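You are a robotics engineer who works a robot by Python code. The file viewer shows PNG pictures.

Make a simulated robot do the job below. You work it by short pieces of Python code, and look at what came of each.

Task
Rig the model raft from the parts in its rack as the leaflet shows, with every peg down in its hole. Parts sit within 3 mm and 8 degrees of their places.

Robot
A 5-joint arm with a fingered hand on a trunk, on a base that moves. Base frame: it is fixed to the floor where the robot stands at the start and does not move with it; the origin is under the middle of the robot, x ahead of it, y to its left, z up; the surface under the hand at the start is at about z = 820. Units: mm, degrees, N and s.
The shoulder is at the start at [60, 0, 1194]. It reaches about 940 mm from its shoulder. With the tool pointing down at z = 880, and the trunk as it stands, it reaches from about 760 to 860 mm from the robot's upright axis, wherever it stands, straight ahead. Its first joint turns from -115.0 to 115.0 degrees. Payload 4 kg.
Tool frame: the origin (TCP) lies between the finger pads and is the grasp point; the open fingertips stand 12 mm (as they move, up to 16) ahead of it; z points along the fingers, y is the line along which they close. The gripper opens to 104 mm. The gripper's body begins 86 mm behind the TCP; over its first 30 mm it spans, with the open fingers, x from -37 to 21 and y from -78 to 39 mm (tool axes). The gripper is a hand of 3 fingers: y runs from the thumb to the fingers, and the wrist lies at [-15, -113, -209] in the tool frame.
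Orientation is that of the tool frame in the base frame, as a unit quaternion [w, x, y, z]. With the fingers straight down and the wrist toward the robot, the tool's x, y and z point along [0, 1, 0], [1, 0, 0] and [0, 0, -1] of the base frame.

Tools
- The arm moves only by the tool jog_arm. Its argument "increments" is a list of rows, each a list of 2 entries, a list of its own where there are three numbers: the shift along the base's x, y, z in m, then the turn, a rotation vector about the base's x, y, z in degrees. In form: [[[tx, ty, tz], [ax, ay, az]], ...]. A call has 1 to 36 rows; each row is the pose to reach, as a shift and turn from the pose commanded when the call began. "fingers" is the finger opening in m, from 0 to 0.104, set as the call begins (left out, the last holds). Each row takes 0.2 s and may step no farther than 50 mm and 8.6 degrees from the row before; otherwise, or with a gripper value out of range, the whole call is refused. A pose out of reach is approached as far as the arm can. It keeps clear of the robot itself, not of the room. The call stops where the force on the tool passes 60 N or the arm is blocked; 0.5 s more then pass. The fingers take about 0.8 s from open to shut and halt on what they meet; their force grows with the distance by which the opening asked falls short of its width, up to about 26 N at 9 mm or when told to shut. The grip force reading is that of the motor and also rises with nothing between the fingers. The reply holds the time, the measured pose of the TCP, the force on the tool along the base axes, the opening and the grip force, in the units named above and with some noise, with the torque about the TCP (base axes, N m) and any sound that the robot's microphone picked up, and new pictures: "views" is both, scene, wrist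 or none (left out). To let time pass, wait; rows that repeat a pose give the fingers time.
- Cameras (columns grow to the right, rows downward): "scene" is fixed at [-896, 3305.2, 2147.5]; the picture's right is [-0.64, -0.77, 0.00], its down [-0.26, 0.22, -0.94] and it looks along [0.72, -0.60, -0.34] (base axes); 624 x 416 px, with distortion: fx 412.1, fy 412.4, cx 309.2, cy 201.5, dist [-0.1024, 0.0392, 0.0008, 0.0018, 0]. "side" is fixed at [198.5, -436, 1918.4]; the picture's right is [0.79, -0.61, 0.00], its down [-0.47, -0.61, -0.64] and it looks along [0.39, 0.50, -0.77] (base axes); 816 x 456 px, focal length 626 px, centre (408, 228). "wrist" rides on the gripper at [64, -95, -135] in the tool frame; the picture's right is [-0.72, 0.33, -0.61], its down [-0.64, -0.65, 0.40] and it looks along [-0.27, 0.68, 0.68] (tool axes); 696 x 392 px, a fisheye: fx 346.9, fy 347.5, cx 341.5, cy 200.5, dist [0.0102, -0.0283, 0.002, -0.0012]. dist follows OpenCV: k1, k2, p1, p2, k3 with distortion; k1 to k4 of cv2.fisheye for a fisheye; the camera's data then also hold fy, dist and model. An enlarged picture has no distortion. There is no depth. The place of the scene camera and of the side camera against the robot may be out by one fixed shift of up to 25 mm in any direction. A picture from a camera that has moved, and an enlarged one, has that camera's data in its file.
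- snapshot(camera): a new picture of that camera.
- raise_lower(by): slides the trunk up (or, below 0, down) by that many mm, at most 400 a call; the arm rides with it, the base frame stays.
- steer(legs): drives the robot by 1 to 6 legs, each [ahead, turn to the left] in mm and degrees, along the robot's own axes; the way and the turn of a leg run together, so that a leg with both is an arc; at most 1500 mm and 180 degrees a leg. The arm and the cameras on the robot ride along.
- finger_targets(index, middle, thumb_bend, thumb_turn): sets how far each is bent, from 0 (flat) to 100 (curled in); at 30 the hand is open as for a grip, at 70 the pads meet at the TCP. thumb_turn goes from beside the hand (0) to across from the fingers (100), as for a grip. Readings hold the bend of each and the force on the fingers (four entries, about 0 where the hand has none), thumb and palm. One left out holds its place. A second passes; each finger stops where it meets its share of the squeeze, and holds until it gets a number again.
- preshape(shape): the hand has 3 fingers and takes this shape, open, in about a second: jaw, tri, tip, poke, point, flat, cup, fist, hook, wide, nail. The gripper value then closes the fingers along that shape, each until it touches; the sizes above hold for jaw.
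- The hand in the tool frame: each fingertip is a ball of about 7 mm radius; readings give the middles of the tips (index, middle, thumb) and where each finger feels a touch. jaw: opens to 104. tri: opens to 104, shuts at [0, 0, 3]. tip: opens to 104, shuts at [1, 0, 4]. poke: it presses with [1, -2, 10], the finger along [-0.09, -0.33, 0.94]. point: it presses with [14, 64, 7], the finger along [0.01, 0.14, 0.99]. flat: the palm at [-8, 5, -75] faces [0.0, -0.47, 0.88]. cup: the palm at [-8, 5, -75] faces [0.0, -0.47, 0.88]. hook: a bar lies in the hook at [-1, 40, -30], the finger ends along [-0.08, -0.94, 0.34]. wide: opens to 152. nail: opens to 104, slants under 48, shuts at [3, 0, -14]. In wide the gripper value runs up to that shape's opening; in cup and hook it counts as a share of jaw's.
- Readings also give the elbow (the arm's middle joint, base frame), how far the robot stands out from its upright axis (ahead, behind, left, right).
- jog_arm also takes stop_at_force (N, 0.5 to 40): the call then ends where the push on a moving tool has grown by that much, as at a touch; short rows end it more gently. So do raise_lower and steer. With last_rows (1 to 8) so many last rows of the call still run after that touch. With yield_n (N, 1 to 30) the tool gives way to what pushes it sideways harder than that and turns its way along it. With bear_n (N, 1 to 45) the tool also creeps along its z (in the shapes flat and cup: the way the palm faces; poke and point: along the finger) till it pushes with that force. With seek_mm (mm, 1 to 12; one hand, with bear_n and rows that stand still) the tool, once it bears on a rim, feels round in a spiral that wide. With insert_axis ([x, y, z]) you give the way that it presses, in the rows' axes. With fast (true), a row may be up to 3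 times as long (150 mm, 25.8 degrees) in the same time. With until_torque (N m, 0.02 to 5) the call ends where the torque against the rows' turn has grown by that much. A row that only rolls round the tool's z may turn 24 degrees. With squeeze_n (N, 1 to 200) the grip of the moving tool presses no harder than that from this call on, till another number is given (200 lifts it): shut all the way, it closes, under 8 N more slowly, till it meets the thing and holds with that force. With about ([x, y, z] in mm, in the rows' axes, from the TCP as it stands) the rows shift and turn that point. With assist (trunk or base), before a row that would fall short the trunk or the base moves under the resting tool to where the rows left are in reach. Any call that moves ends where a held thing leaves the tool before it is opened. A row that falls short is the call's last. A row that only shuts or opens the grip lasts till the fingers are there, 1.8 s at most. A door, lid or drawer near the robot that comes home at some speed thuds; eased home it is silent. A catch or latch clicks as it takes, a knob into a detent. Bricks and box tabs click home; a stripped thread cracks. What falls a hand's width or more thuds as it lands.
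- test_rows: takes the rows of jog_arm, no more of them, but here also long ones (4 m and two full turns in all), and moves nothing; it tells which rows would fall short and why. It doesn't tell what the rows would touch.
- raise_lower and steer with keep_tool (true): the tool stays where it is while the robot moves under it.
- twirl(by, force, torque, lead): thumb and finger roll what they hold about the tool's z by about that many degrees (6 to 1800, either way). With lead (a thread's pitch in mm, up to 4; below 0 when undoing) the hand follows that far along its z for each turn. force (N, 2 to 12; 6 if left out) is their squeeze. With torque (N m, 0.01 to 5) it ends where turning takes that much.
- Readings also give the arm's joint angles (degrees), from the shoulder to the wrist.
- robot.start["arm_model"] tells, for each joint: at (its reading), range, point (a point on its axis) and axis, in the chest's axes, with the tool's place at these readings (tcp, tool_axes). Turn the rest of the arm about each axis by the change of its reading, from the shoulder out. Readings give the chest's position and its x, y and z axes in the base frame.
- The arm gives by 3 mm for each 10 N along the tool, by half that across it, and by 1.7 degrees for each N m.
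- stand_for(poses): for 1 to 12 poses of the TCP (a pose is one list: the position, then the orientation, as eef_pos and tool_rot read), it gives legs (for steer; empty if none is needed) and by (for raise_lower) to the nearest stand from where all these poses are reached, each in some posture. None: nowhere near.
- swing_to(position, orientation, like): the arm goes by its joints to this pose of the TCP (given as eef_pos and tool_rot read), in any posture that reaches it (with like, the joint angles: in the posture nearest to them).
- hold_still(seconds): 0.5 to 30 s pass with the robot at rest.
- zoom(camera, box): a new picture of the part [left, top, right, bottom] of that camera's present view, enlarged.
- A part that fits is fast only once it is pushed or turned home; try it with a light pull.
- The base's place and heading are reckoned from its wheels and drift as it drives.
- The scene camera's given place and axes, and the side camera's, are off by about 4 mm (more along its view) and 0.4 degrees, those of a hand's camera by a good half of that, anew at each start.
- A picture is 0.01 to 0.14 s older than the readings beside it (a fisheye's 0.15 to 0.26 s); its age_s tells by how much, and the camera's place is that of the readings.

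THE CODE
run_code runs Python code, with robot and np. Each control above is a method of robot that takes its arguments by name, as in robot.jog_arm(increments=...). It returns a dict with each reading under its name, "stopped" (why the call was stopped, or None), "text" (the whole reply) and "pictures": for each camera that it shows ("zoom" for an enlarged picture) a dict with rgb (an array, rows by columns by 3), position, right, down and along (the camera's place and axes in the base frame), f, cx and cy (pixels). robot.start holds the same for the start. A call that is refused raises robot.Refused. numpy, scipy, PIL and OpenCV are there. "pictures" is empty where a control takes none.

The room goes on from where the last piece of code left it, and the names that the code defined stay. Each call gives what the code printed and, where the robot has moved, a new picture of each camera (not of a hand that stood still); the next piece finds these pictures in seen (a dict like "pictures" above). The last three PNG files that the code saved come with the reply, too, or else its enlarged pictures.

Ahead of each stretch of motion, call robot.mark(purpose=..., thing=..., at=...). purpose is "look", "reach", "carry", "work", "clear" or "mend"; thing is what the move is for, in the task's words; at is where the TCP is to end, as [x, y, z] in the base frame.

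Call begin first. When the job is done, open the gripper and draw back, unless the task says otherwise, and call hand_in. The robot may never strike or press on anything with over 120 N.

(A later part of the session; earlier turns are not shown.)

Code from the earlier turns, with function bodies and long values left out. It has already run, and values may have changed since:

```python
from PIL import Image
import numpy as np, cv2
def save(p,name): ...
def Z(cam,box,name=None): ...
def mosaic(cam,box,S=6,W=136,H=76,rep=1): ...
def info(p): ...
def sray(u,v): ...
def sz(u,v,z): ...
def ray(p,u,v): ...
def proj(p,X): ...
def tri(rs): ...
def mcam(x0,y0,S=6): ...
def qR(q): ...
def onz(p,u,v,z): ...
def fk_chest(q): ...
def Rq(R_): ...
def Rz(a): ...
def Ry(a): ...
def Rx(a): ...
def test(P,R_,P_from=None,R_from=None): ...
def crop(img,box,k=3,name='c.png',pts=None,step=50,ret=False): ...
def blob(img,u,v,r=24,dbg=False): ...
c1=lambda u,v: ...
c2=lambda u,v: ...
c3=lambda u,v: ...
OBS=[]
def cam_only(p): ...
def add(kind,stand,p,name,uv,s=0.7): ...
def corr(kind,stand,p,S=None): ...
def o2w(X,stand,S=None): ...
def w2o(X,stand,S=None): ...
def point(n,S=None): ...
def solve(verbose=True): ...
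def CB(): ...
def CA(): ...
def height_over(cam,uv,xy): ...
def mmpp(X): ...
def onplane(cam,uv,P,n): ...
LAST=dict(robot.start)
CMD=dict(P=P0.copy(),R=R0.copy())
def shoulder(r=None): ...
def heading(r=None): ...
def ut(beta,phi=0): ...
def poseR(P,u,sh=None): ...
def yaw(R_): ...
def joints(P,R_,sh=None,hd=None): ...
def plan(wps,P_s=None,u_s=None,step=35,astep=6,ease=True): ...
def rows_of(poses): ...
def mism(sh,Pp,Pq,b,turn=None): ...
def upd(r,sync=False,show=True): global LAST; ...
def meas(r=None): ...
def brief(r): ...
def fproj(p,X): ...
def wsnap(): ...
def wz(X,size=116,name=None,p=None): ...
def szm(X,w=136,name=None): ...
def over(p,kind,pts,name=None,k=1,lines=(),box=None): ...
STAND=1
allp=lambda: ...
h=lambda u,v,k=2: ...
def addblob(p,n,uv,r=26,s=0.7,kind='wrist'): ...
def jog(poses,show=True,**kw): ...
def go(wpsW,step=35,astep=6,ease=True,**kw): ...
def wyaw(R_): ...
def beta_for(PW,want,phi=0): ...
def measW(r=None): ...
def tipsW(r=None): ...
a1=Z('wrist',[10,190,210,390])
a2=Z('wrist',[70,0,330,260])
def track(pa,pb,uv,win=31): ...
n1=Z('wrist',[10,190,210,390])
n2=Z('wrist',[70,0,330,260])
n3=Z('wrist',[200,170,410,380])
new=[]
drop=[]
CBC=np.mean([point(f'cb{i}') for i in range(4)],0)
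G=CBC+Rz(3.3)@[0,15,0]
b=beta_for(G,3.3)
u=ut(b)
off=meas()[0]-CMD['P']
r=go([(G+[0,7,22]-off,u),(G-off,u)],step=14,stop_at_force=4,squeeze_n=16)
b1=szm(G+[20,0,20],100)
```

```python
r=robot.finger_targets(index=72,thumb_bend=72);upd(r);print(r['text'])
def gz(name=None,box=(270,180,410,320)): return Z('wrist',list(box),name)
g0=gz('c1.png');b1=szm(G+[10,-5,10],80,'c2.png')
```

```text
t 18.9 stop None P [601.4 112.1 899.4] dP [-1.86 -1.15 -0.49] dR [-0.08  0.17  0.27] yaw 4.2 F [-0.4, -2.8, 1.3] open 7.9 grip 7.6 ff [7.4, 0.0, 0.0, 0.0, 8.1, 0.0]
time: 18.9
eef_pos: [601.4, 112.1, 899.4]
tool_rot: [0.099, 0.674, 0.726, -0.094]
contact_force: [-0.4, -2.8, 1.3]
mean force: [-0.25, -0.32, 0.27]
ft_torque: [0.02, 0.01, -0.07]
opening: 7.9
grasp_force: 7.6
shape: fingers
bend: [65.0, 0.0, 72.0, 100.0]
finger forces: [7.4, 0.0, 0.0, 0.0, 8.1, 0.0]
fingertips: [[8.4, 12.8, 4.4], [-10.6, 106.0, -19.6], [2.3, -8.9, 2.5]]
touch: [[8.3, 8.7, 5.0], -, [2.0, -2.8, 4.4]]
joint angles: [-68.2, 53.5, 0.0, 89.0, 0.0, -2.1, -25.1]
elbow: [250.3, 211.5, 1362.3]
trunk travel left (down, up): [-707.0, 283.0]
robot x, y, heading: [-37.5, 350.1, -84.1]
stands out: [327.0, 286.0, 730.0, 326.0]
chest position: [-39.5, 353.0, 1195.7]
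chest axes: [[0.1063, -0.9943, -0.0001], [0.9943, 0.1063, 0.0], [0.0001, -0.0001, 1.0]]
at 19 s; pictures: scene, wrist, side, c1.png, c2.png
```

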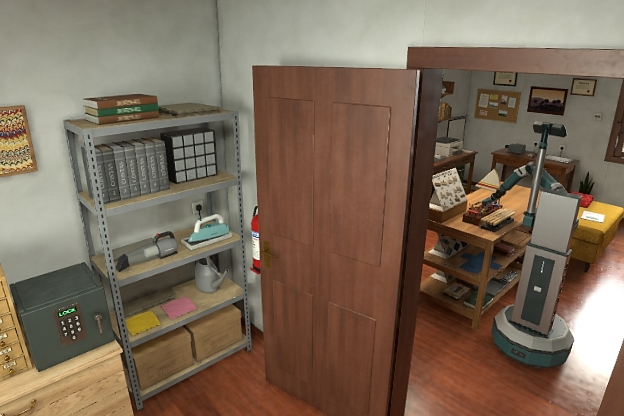

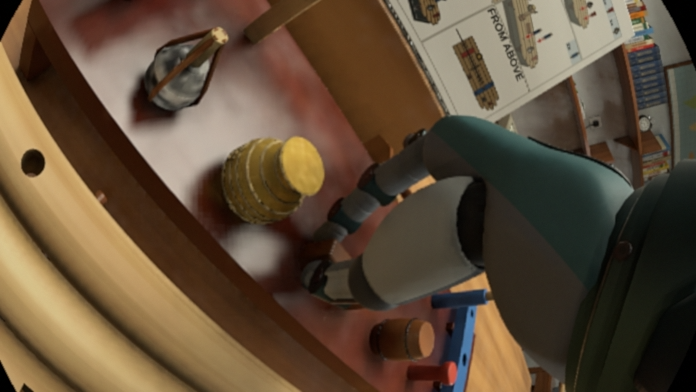

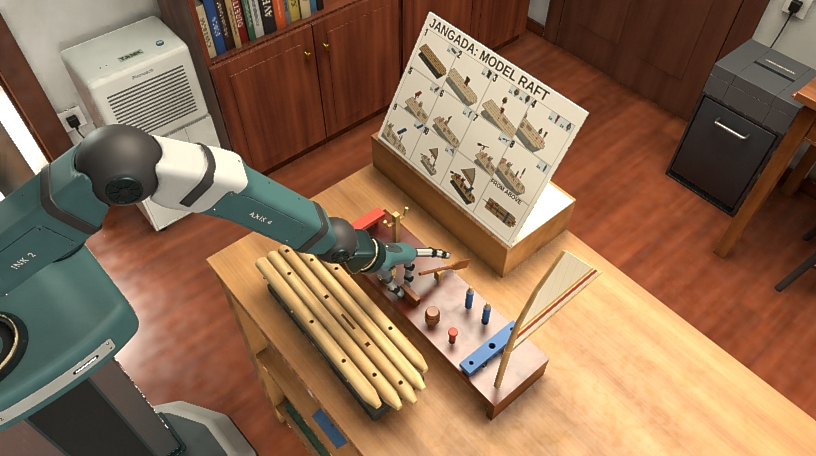

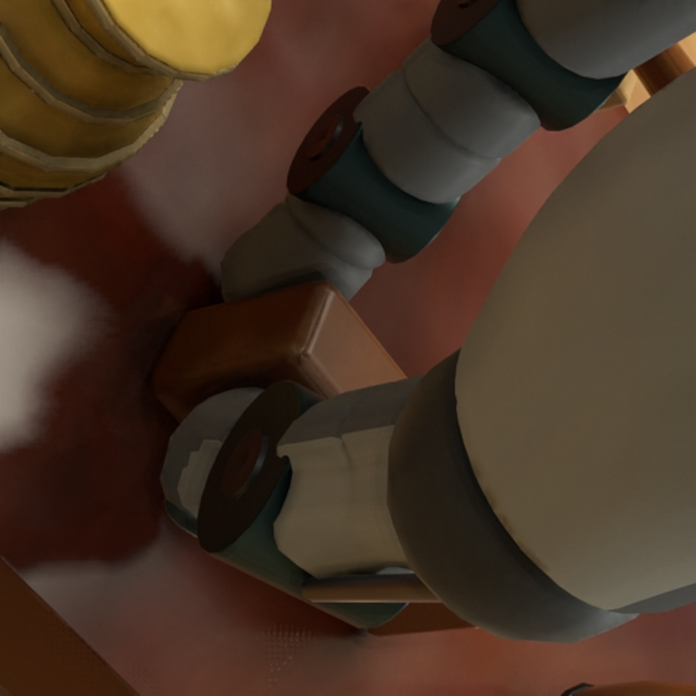

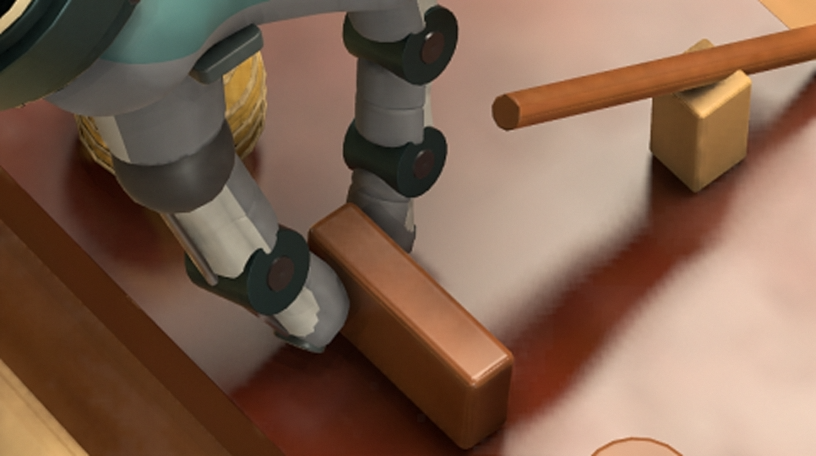

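```python
robot.mark(purpose='mend',thing='centreboard',at=[float(x) for x in w2o(G+[0,-8,2],STAND)])
r=robot.finger_targets(index=59,thumb_bend=62,thumb_turn=90);upd(r);print(r['fingertips'],r['bend'],r.get('touch'),r['ft_torque'])
```

```text
t 20.2 stop None P [601.9 114.1 899.5] dP [-1.36  0.85 -0.39] dR [-0.08  0.17  0.27] yaw 4.2 F [0.7, -0.4, 0.5] open 24.7 grip 0.0 ff [0.0, 0.0, 0.0, 0.0, 0.0, 0.0]
[[7.2, 20.8, 4.1], [-10.6, 106.0, -19.6], [13.3, -18.1, 1.8]] [59.0, 0.0, 55.0, 93.0] None [0.0, 0.01, 0.0]
at 20 s; pictures: scene, wrist, side
```

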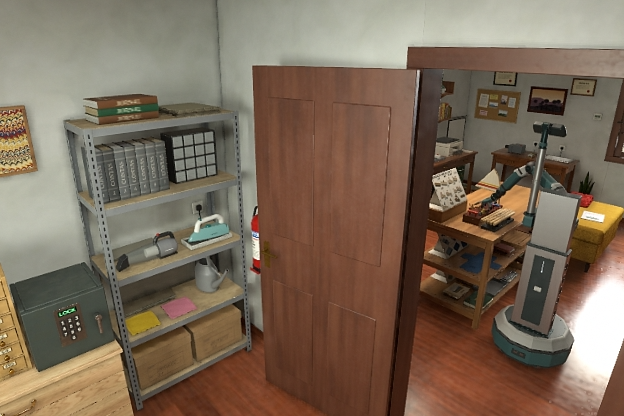

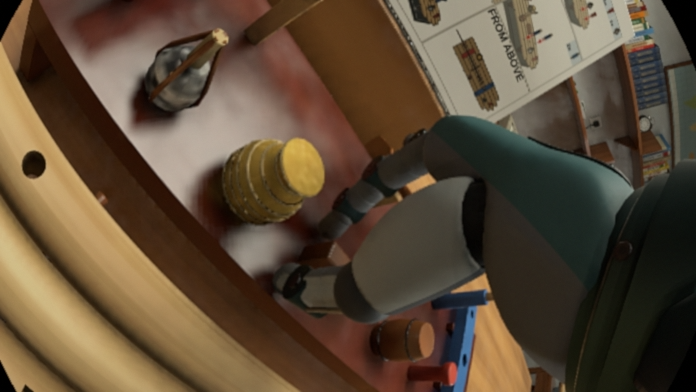

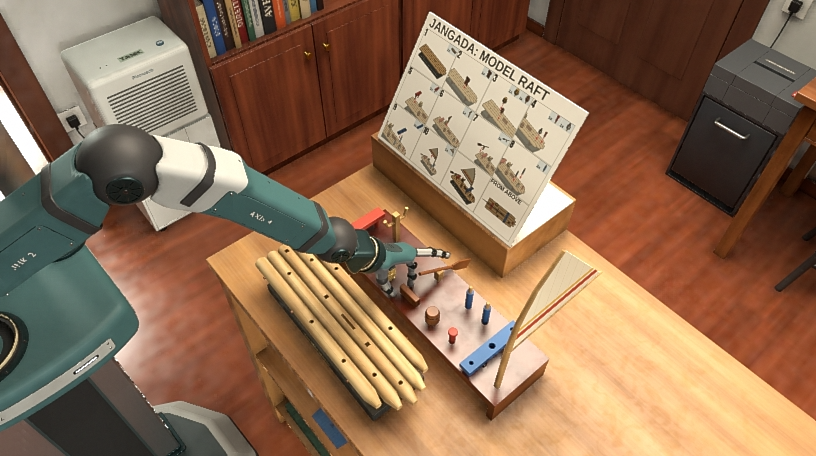

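```python
Rg=poseR(w2o(G,STAND),u);C=CBC+Rz(3.3)@[0,13.5,0];C[2]=896.5
G=C-Rz(-0.6)@Rg@[7.3,1,3.5];print(G)
off=meas()[0]-CMD['P']
r=go([(G-off*.5,u)],step=6,ease=False)
r=robot.finger_targets(index=61,thumb_bend=64,thumb_turn=94.5);upd(r);print(r['fingertips'],r['bend'],tipsW())
```

```text
[602.93  96.33 901.84]
t 20.9 stop None P [602.7 103.8 902.3] dP [-1.   -0.7   0.27] dR [0.09 0.21 0.08] yaw 3.3 F [-0.5, 0.2, 0.6] open 23.7 grip 0.1 ff [0.0, 0.0, 0.1, 0.1, 0.0, 0.0]
t 21.8 stop None P [602.6 103.7 902.3] dP [-1.1  -0.8   0.27] dR [0.09 0.21 0.08] yaw 3.3 F [-0.2, 0.0, 0.4] open 20.4 grip 0.0 ff [0.1, 0.0, 0.0, 0.0, 0.0, 0.0]
[[6.5, 18.7, 4.4], [-10.6, 106.0, -19.6], [6.7, -17.2, 4.7]] [61.0, 0.0, 46.0, 97.0] [[620.91 101.08 896.25]
 [708.69  95.19 923.64]
 [585.05  99.49 896.04]]
at 22 s; pictures: scene, wrist, side
```

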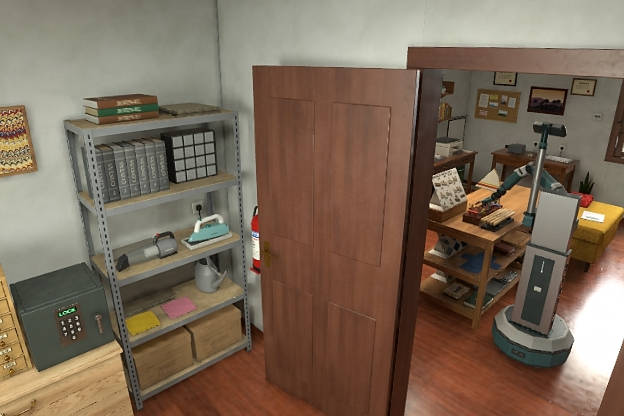

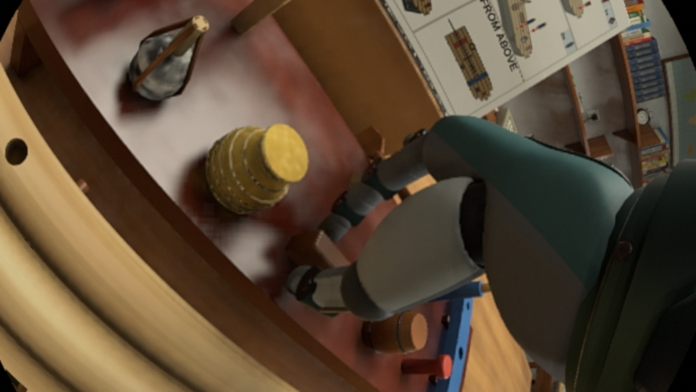

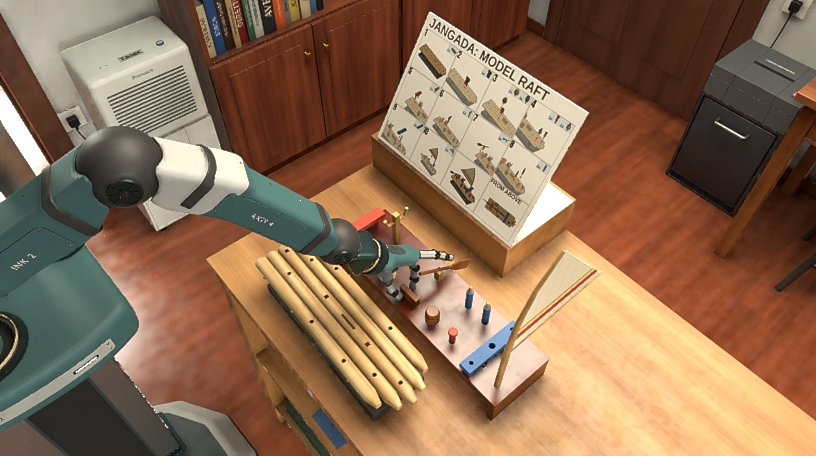

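```python
robot.mark(purpose='reach',thing='centreboard',at=[float(x) for x in meas()[0]])
r=robot.finger_targets(index=76,thumb_bend=76);upd(r);print(r['fingertips'],r['bend'],r.get('touch'),r['ft_torque'],r['mean force'],tipsW())
g0=gz('c1.png');b1=szm(G+[10,-5,10],80,'c2.png')
```

```text
t 23.0 stop None P [602.2 103.6 902.4] dP [-1.5  -0.9   0.37] dR [0.09 0.21 0.08] yaw 3.3 F [-2.9, -0.3, -0.4] open 6.7 grip 8.8 ff [8.4, 0.0, 0.0, 0.0, 10.1, 0.1]
[[7.6, 12.9, 3.5], [-10.6, 106.0, -19.6], [8.4, -8.6, 3.1]] [66.0, 0.0, 71.0, 97.0] [[6.8, 9.1, 3.2], None, [8.2, -3.1, 2.7]] [0.01, 0.03, 0.01] [-0.35, -0.1, 0.2] [[614.66 102.01 896.95]
 [708.29  95.09 923.74]
 [593.14 101.87 897.2 ]]
at 23 s; pictures: scene, wrist, side, c1.png, c2.png
```

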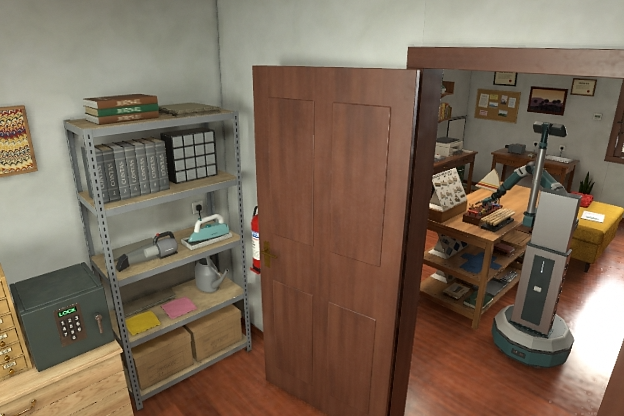

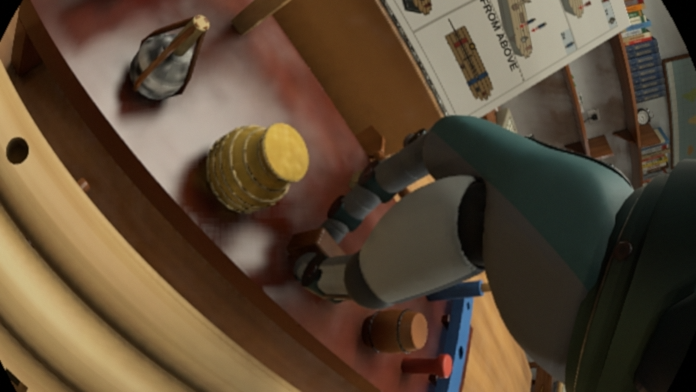

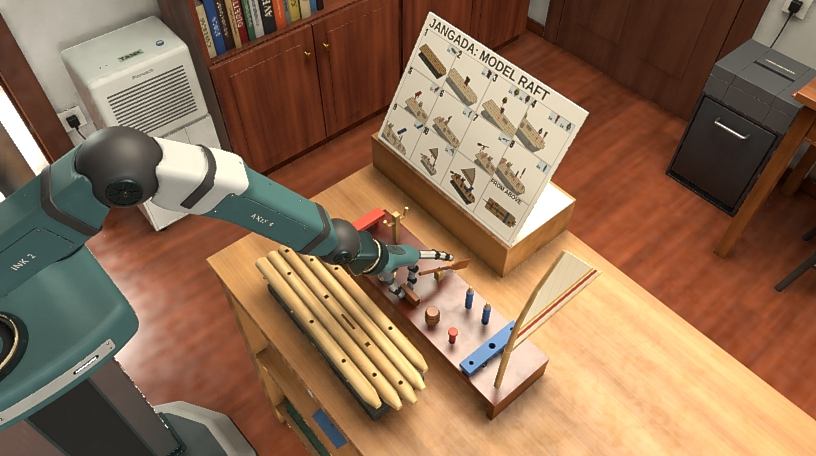

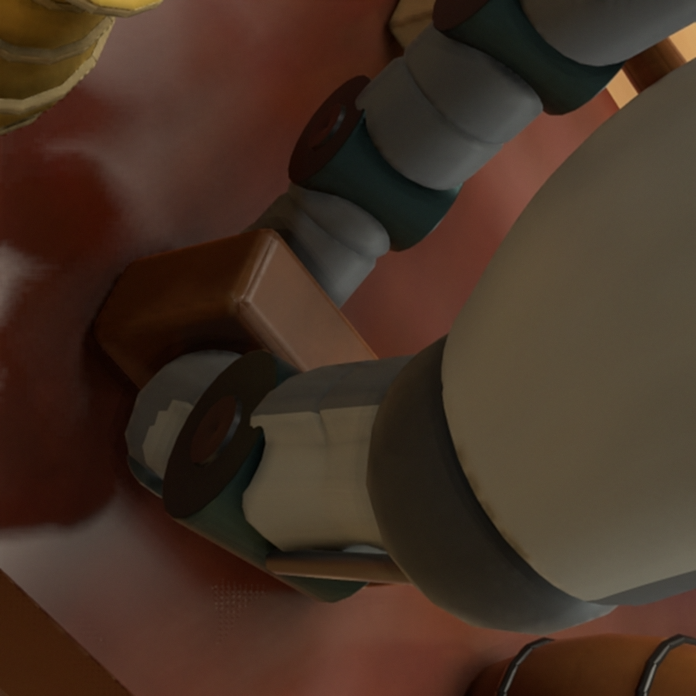

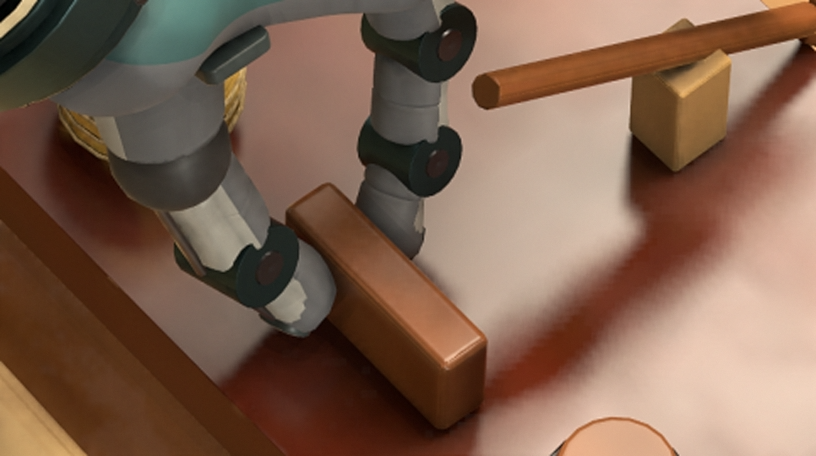

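```python
GW=measW();GW0=GW
robot.mark(purpose='carry',thing='centreboard',at=[float(x) for x in w2o(point('slot')+[-1,8,18],STAND)])
Pc=o2w(CMD['P'],STAND)
r=go([(Pc+[-0.5,0,4],u),(Pc+[-0.7,0,66],u)],step=12,stop_at_force=6);print(r['fingertips'],r.get('touch'))
def settle():
    return upd(robot.hold_still(seconds=0.5),show=False)
settle()
def carried(X,G0=None):
    P_0,R_0=G0 or GW;P_,R_=measW();return (np.array(X)-P_0)@R_0@R_.T+P_
CBT=[point(f'cb{i}') for i in range(4)]
g1=gz();over(g1,'wrist',carried(CBT),'c1.png');b1=szm(measW()[0]+[0,-5,-25],90);over(b1,'side',carried(CBT),'c2.png',k=2)
```

```text
t 26.2 stop None P [601.7 106.  967.6] dP [-1.3   1.51 -0.43] dR [0.18 0.14 0.1 ] yaw 3.3 F [-0.6, 0.8, -0.8] open 0.0 grip 5.9 ff [6.1, 0.0, 0.1, 0.0, 6.0, 0.1]
[[5.6, 9.2, 1.9], [-10.6, 106.0, -19.6], [9.9, -3.5, 1.1]] [[10.1, 7.1, 7.0], None, [8.2, -1.0, 8.6]]
at 27 s; pictures: scene, wrist, side, c1.png, c2.png
```

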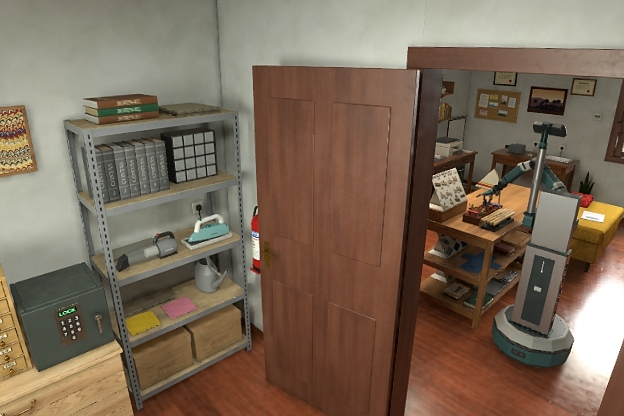

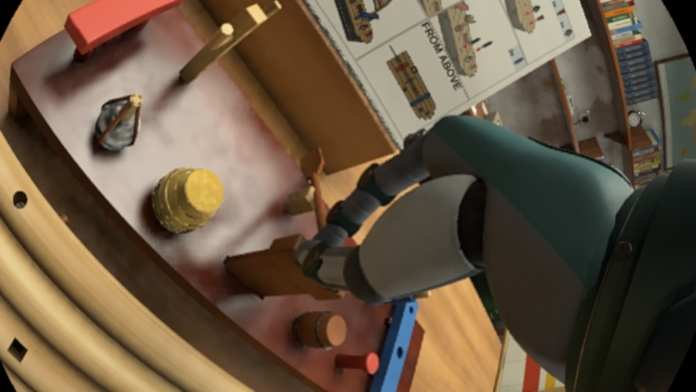

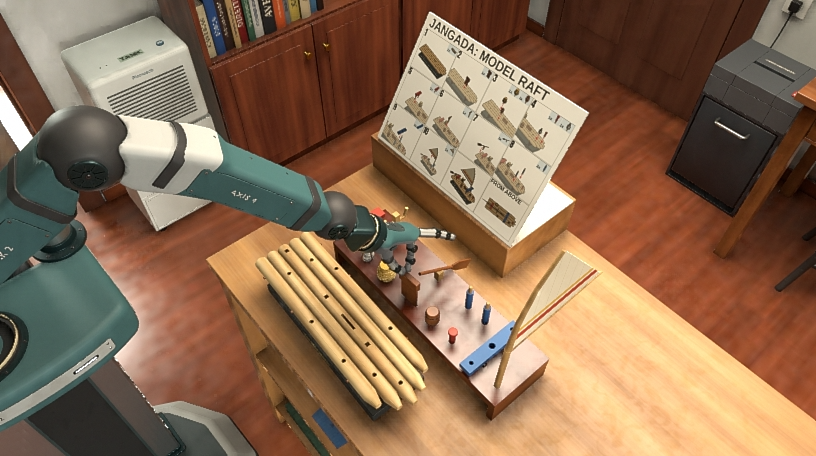

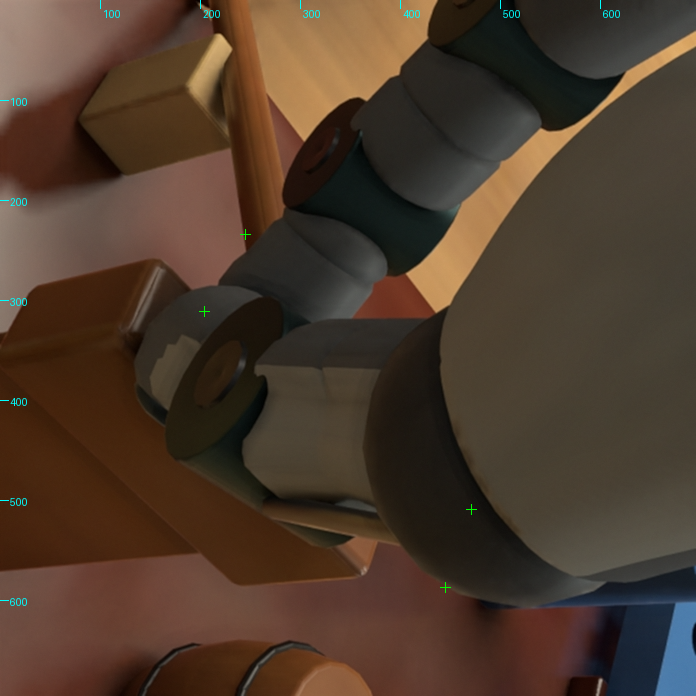

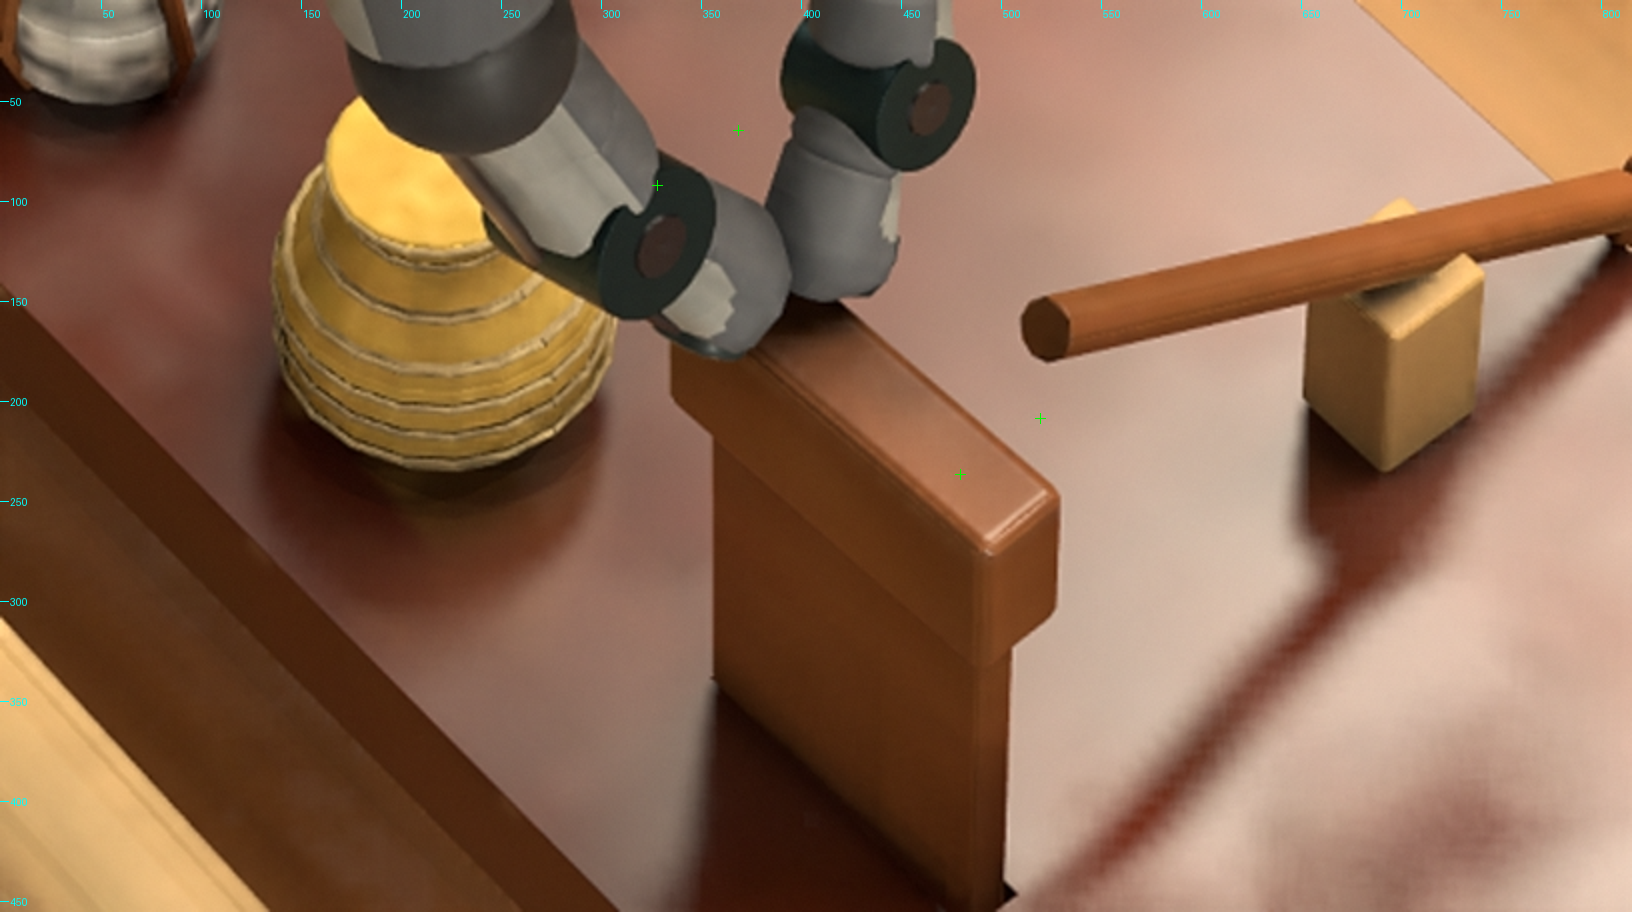

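```python
print(LAST['text'])
g1=Z('wrist',[205,200,355,350]);b1=szm([604,89,915],80)
over(g1,'wrist',[],'c1.png',k=2);over(b1,'side',[],'c2.png',k=2)
s4=Z('scene',[465,190,515,228]);Image.fromarray(cv2.resize(s4['rgb'],None,fx=2,fy=2,interpolation=cv2.INTER_CUBIC)).save('c3.png')
```

```text
time: 26.7
eef_pos: [601.6, 106.2, 967.5]
tool_rot: [0.097, 0.68, 0.721, -0.093]
contact_force: [0.1, -0.8, -0.3]
mean force: [0.11, 0.09, -0.16]
ft_torque: [0.01, -0.02, -0.03]
opening: 0.0
grasp_force: 5.9
shape: fingers
bend: [70.0, 0.0, 74.0, 97.0]
finger forces: [6.1, 0.0, 0.0, 0.0, 6.0, 0.1]
fingertips: [[5.6, 9.2, 1.9], [-10.6, 106.0, -19.6], [9.9, -3.5, 1.1]]
touch: [[9.9, 7.0, 7.4], -, [8.1, -1.1, 8.3]]
joint angles: [-67.6, 45.7, 0.0, 90.4, 0.0, 4.3, -24.8]
elbow: [222.6, 216.6, 1403.9]
trunk travel left (down, up): [-707.0, 283.0]
robot x, y, heading: [-37.5, 350.2, -84.1]
stands out: [334.0, 286.0, 729.0, 326.0]
chest position: [-39.3, 353.2, 1195.6]
chest axes: [[0.1065, -0.9943, 0.0], [0.9943, 0.1065, -0.0003], [0.0003, 0.0, 1.0]]
at 27 s; pictures: c1.png, c2.png, c3.png
```

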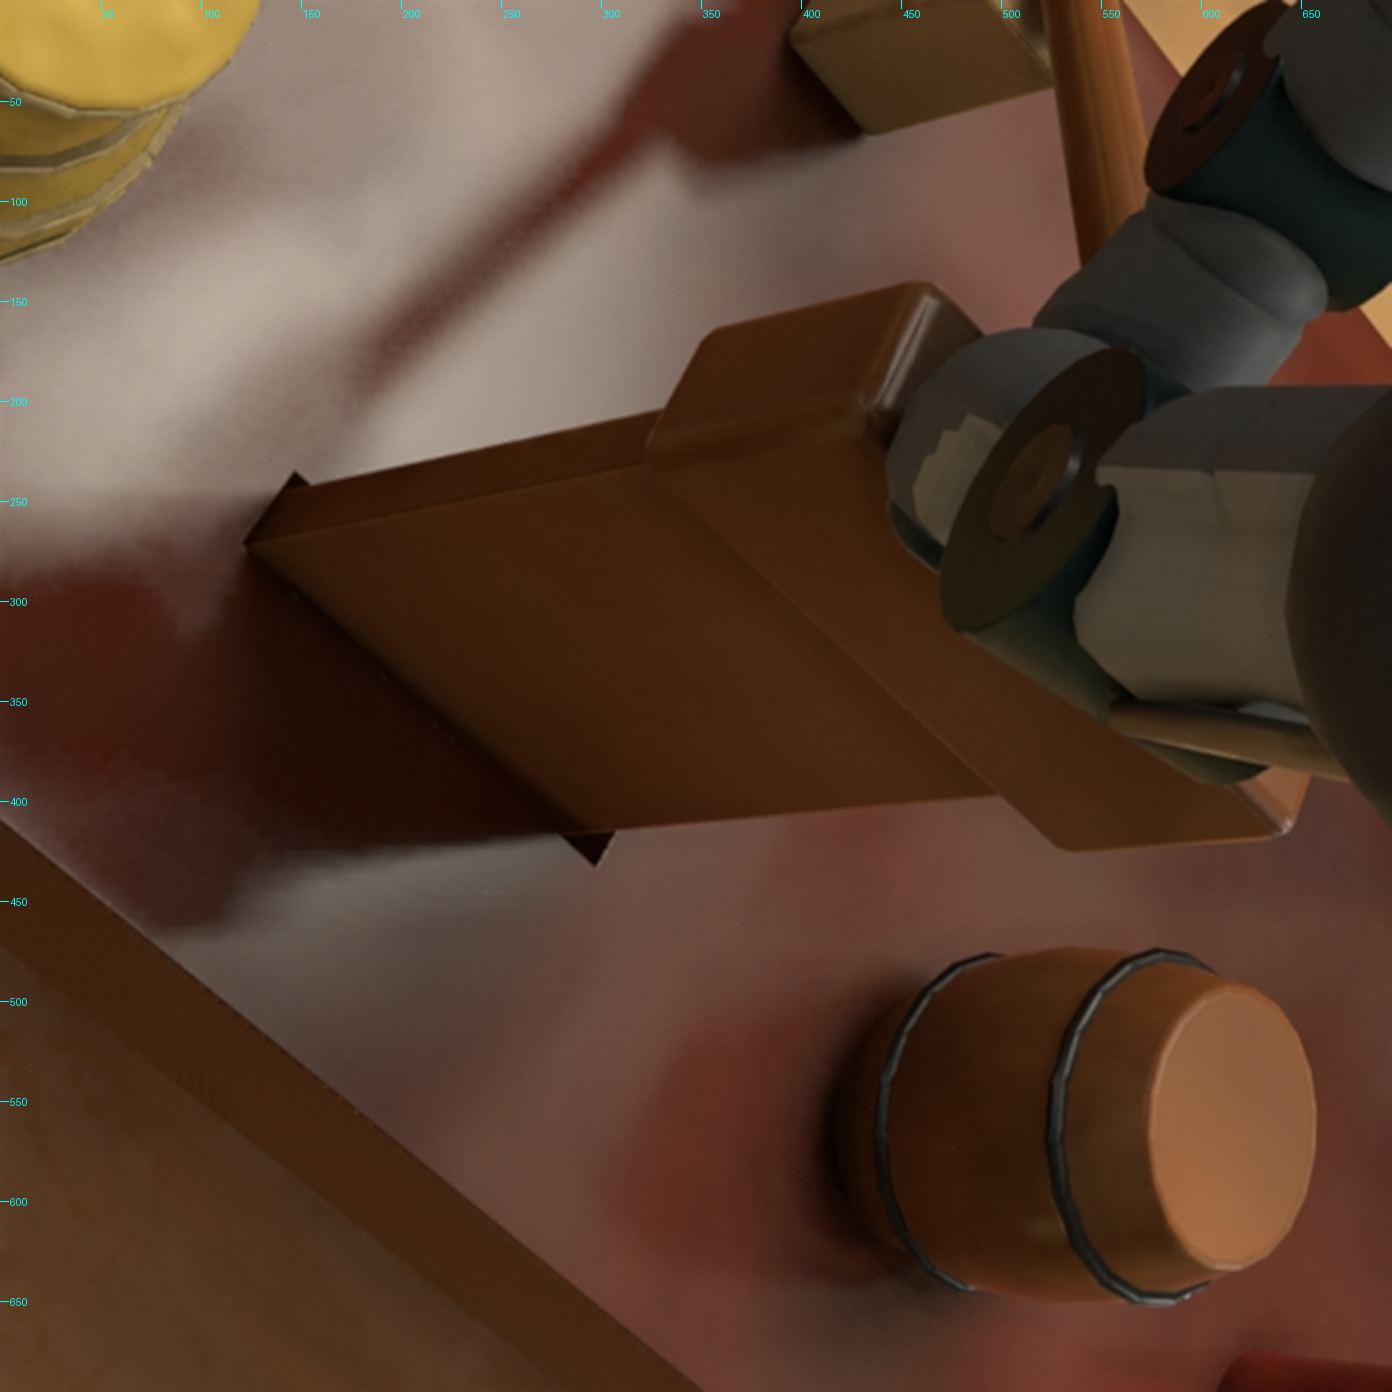

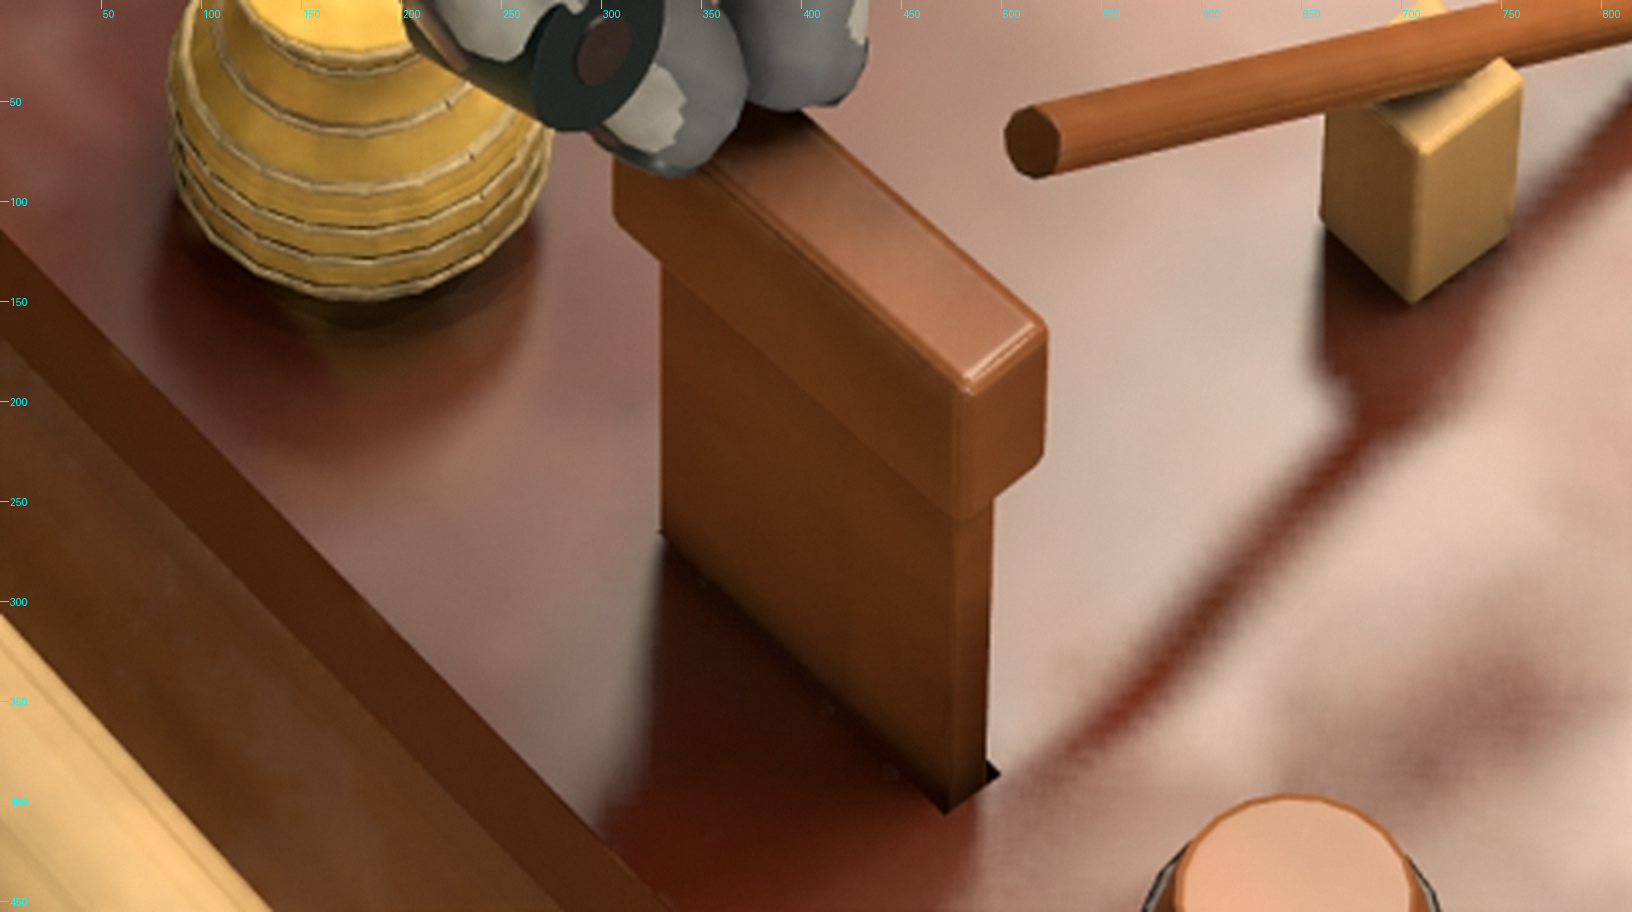

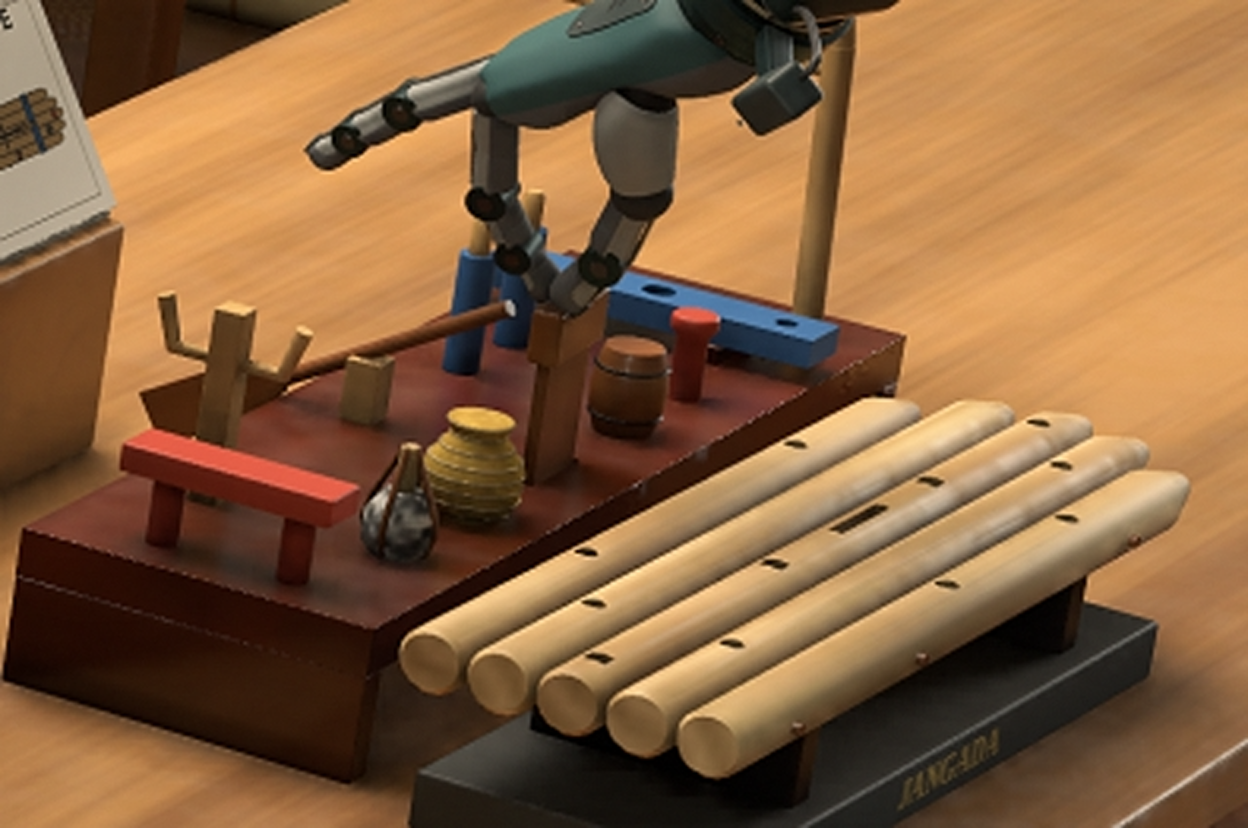

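```python
cw=corr('wrist',1,g1);cs=corr('side',0,b1)
def T2(uw,us): 
    X,e=tri([ray(cw,*h(*uw)),ray(cs,*h(*us))]);return X,round(e[0],2)
print('fore-near top',T2((1290,838),(964,394)))
print('fore-near headbottom',T2((1070,854),(960,523)))
print('aft-near headbottom',T2((643,452),(613,219)))
print('slot fore-near',T2((596,867),(945,814)),'aft-near',T2((243,543),(659,532)))
zr=point('rFL')[2]
print([onz(cw,*h(*uv),zr) for uv in[(295,470),(243,543),(596,867)]],[onz(cs,*h(*uv),zr) for uv in[(659,532),(945,814),(1000,774)]])
print(tipsW(),[measW()[0]+measW()[1]@np.array(t) for t in LAST['touch'] if t])
for uv in [(925,280),(868,405)]: print(onplane(cw,h(*uv),[597.5,112,0],Rz(3.3)@[0,1,0]))
```

```text
fore-near top (array([602.54,  66.45, 957.17]), np.float64(0.65))
fore-near headbottom (array([602.31,  66.17, 936.97]), np.float64(0.77))
aft-near headbottom (array([597.52, 112.57, 936.41]), np.float64(0.96))
slot fore-near (array([602.46,  67.62, 885.51]), np.float64(0.71)) aft-near (array([599.99, 109.3 , 885.38]), np.float64(0.79))
[array([608.35, 109.45, 884.69]), array([601.22, 108.98, 884.69]), array([603.68,  67.  , 884.69])] [array([599.42, 109.41, 884.69]), array([602.03,  67.81, 884.69]), array([608.87,  68.2 , 884.69])]
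[[610.47 102.95 964.16]
 [707.69  97.69 988.98]
 [597.58 106.7  963.81]] [array([608.13, 105.52, 957.72]), array([600.14, 103.17, 957.35])]
[610.31 112.74 954.76]
[599.63 112.12 956.05]
at 27 s; pictures: none, as the robot has not moved
```

```python
robot.mark(purpose='mend',thing='centreboard',at=[float(x) for x in meas()[0]+[0,0,-51]])
Pc=o2w(CMD['P'],STAND)
r=go([(Pc+[0.3,-0.5,-50.5],u)],step=10,stop_at_force=3);print(r['fingertips'],r.get('touch'),r['bend'])
b1=szm([604,89,900],80,'c2.png')
```

```text
t 29.4 stop None P [602.4 104.7 918.1] dP [-0.91  0.71  0.57] dR [0.09 0.21 0.14] yaw 3.3 F [0.1, 0.7, 0.6] open 0.0 grip 6.7 ff [6.0, 0.0, 0.0, 0.0, 6.4, 0.0]
[[5.6, 9.2, 1.9], [-10.6, 106.0, -19.6], [9.9, -3.5, 1.1]] [[10.7, 6.6, 7.3], None, [7.3, -1.2, 7.3]] [70.0, 0.0, 75.0, 97.0]
at 29 s; pictures: scene, wrist, side, c2.png
```

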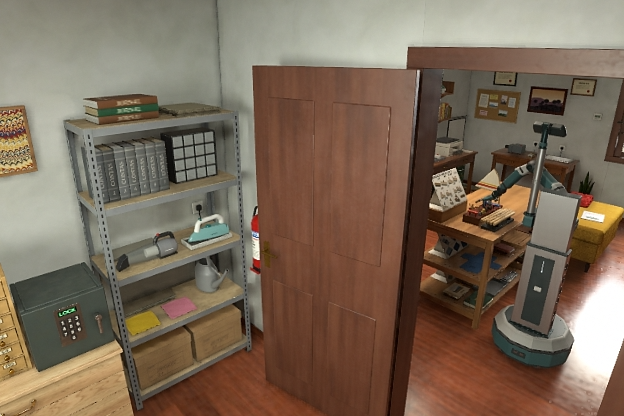

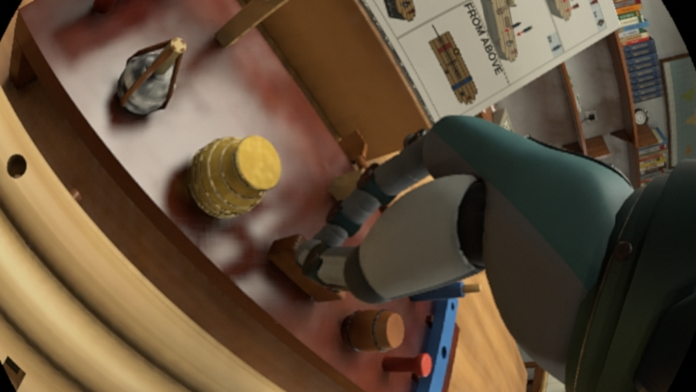

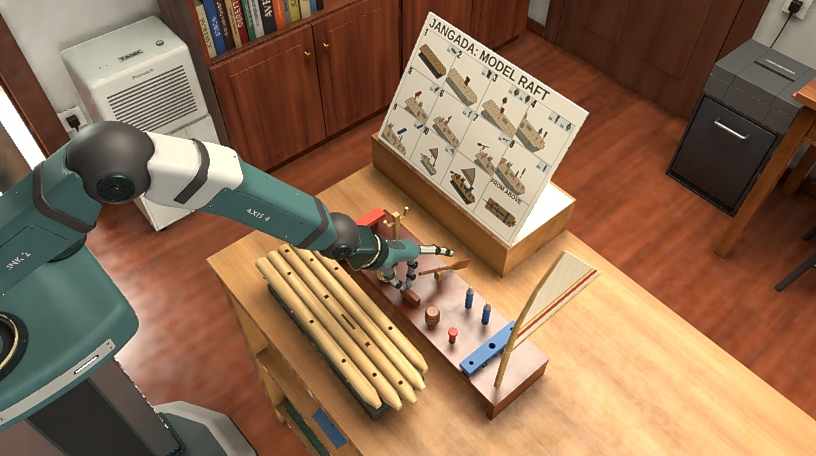

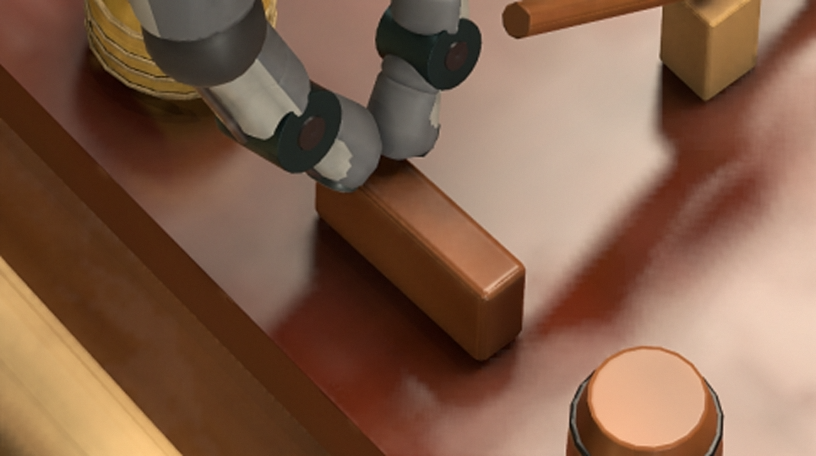

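```python
robot.mark(purpose='mend',thing='centreboard',at=[float(x) for x in w2o(G+[1,0,-1.5],STAND)])
r=robot.finger_targets(index=60,thumb_bend=63);upd(r);print(r['fingertips'],r['bend'])
r=go([(G+[1.5,0.3,-2],u)],step=8,stop_at_force=3);print(r['fingertips'],tipsW())
r=robot.finger_targets(index=72,thumb_bend=72);upd(r);print(r['fingertips'],r['bend'],r.get('touch'),r['ft_torque'])
r=settle();brief(r);print(r['fingertips'],r['bend'],r.get('touch'),r['ft_torque'],r['mean force'],tipsW())
g0=gz('c1.png');b1=szm([604,89,900],80,'c2.png')
```

```text
t 30.5 stop None P [602.5 104.8 917.9] dP [-0.81  0.81  0.37] dR [0.09 0.21 0.14] yaw 3.3 F [0.3, 0.8, 0.1] open 24.1 grip 0.0 ff [0.0, 0.0, 0.0, 0.1, 0.0, 0.0]
[[5.6, 20.2, 3.9], [-10.6, 106.0, -19.6], [8.1, -18.5, 3.2]] [60.0, 0.0, 48.0, 97.0]
t 31.9 stop None P [603.9 105.3 899.6] dP [-0.62  0.07 -0.24] dR [0.17 0.32 0.15] yaw 3.5 F [-0.4, 0.1, -0.1] open 23.2 grip 0.0 ff [0.1, 0.1, 0.0, 0.1, 0.0, 0.1]
[[5.6, 20.2, 3.9], [-10.6, 106.0, -19.6], [6.6, -19.0, 3.4]] [[623.74 102.07 894.24]
 [710.05  97.02 920.75]
 [584.54 101.2  894.67]]
t 33.1 stop None P [601.8 106.5 899.7] dP [-2.72  1.27 -0.14] dR [0.17 0.32 0.15] yaw 3.5 F [-4.6, -1.8, 1.7] open 7.2 grip 7.7 ff [5.9, 0.0, 0.0, 0.0, 10.5, 0.0]
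[[6.7, 15.6, 5.0], [-10.6, 106.0, -19.6], [8.3, -7.3, 2.3]] [63.0, 0.0, 72.0, 97.0] [[6.1, 10.1, 4.9], None, [7.8, -2.2, 2.6]] [0.01, 0.02, 0.07]
t 33.6 stop None P [601.9 106.5 899.8] dP [-2.62  1.27 -0.04] dR [0.17 0.32 0.15] yaw 3.5 F [-3.5, -2.3, 1.1] open 7.2 grip 8.3 ff [5.6, 0.0, 0.0, 0.0, 10.1, 0.0]
[[6.4, 14.5, 4.4], [-10.6, 106.0, -19.6], [8.7, -6.9, 3.1]] [63.0, 0.0, 72.0, 97.0] [[5.9, 10.3, 4.7], None, [8.0, -1.7, 3.4]] [-0.02, 0.02, 0.06] [-4.02, -1.91, 0.94] [[616.03 103.64 893.78]
 [708.06  98.25 920.95]
 [594.53 105.13 894.53]]
at 34 s; pictures: scene, wrist, side, c1.png, c2.png
```

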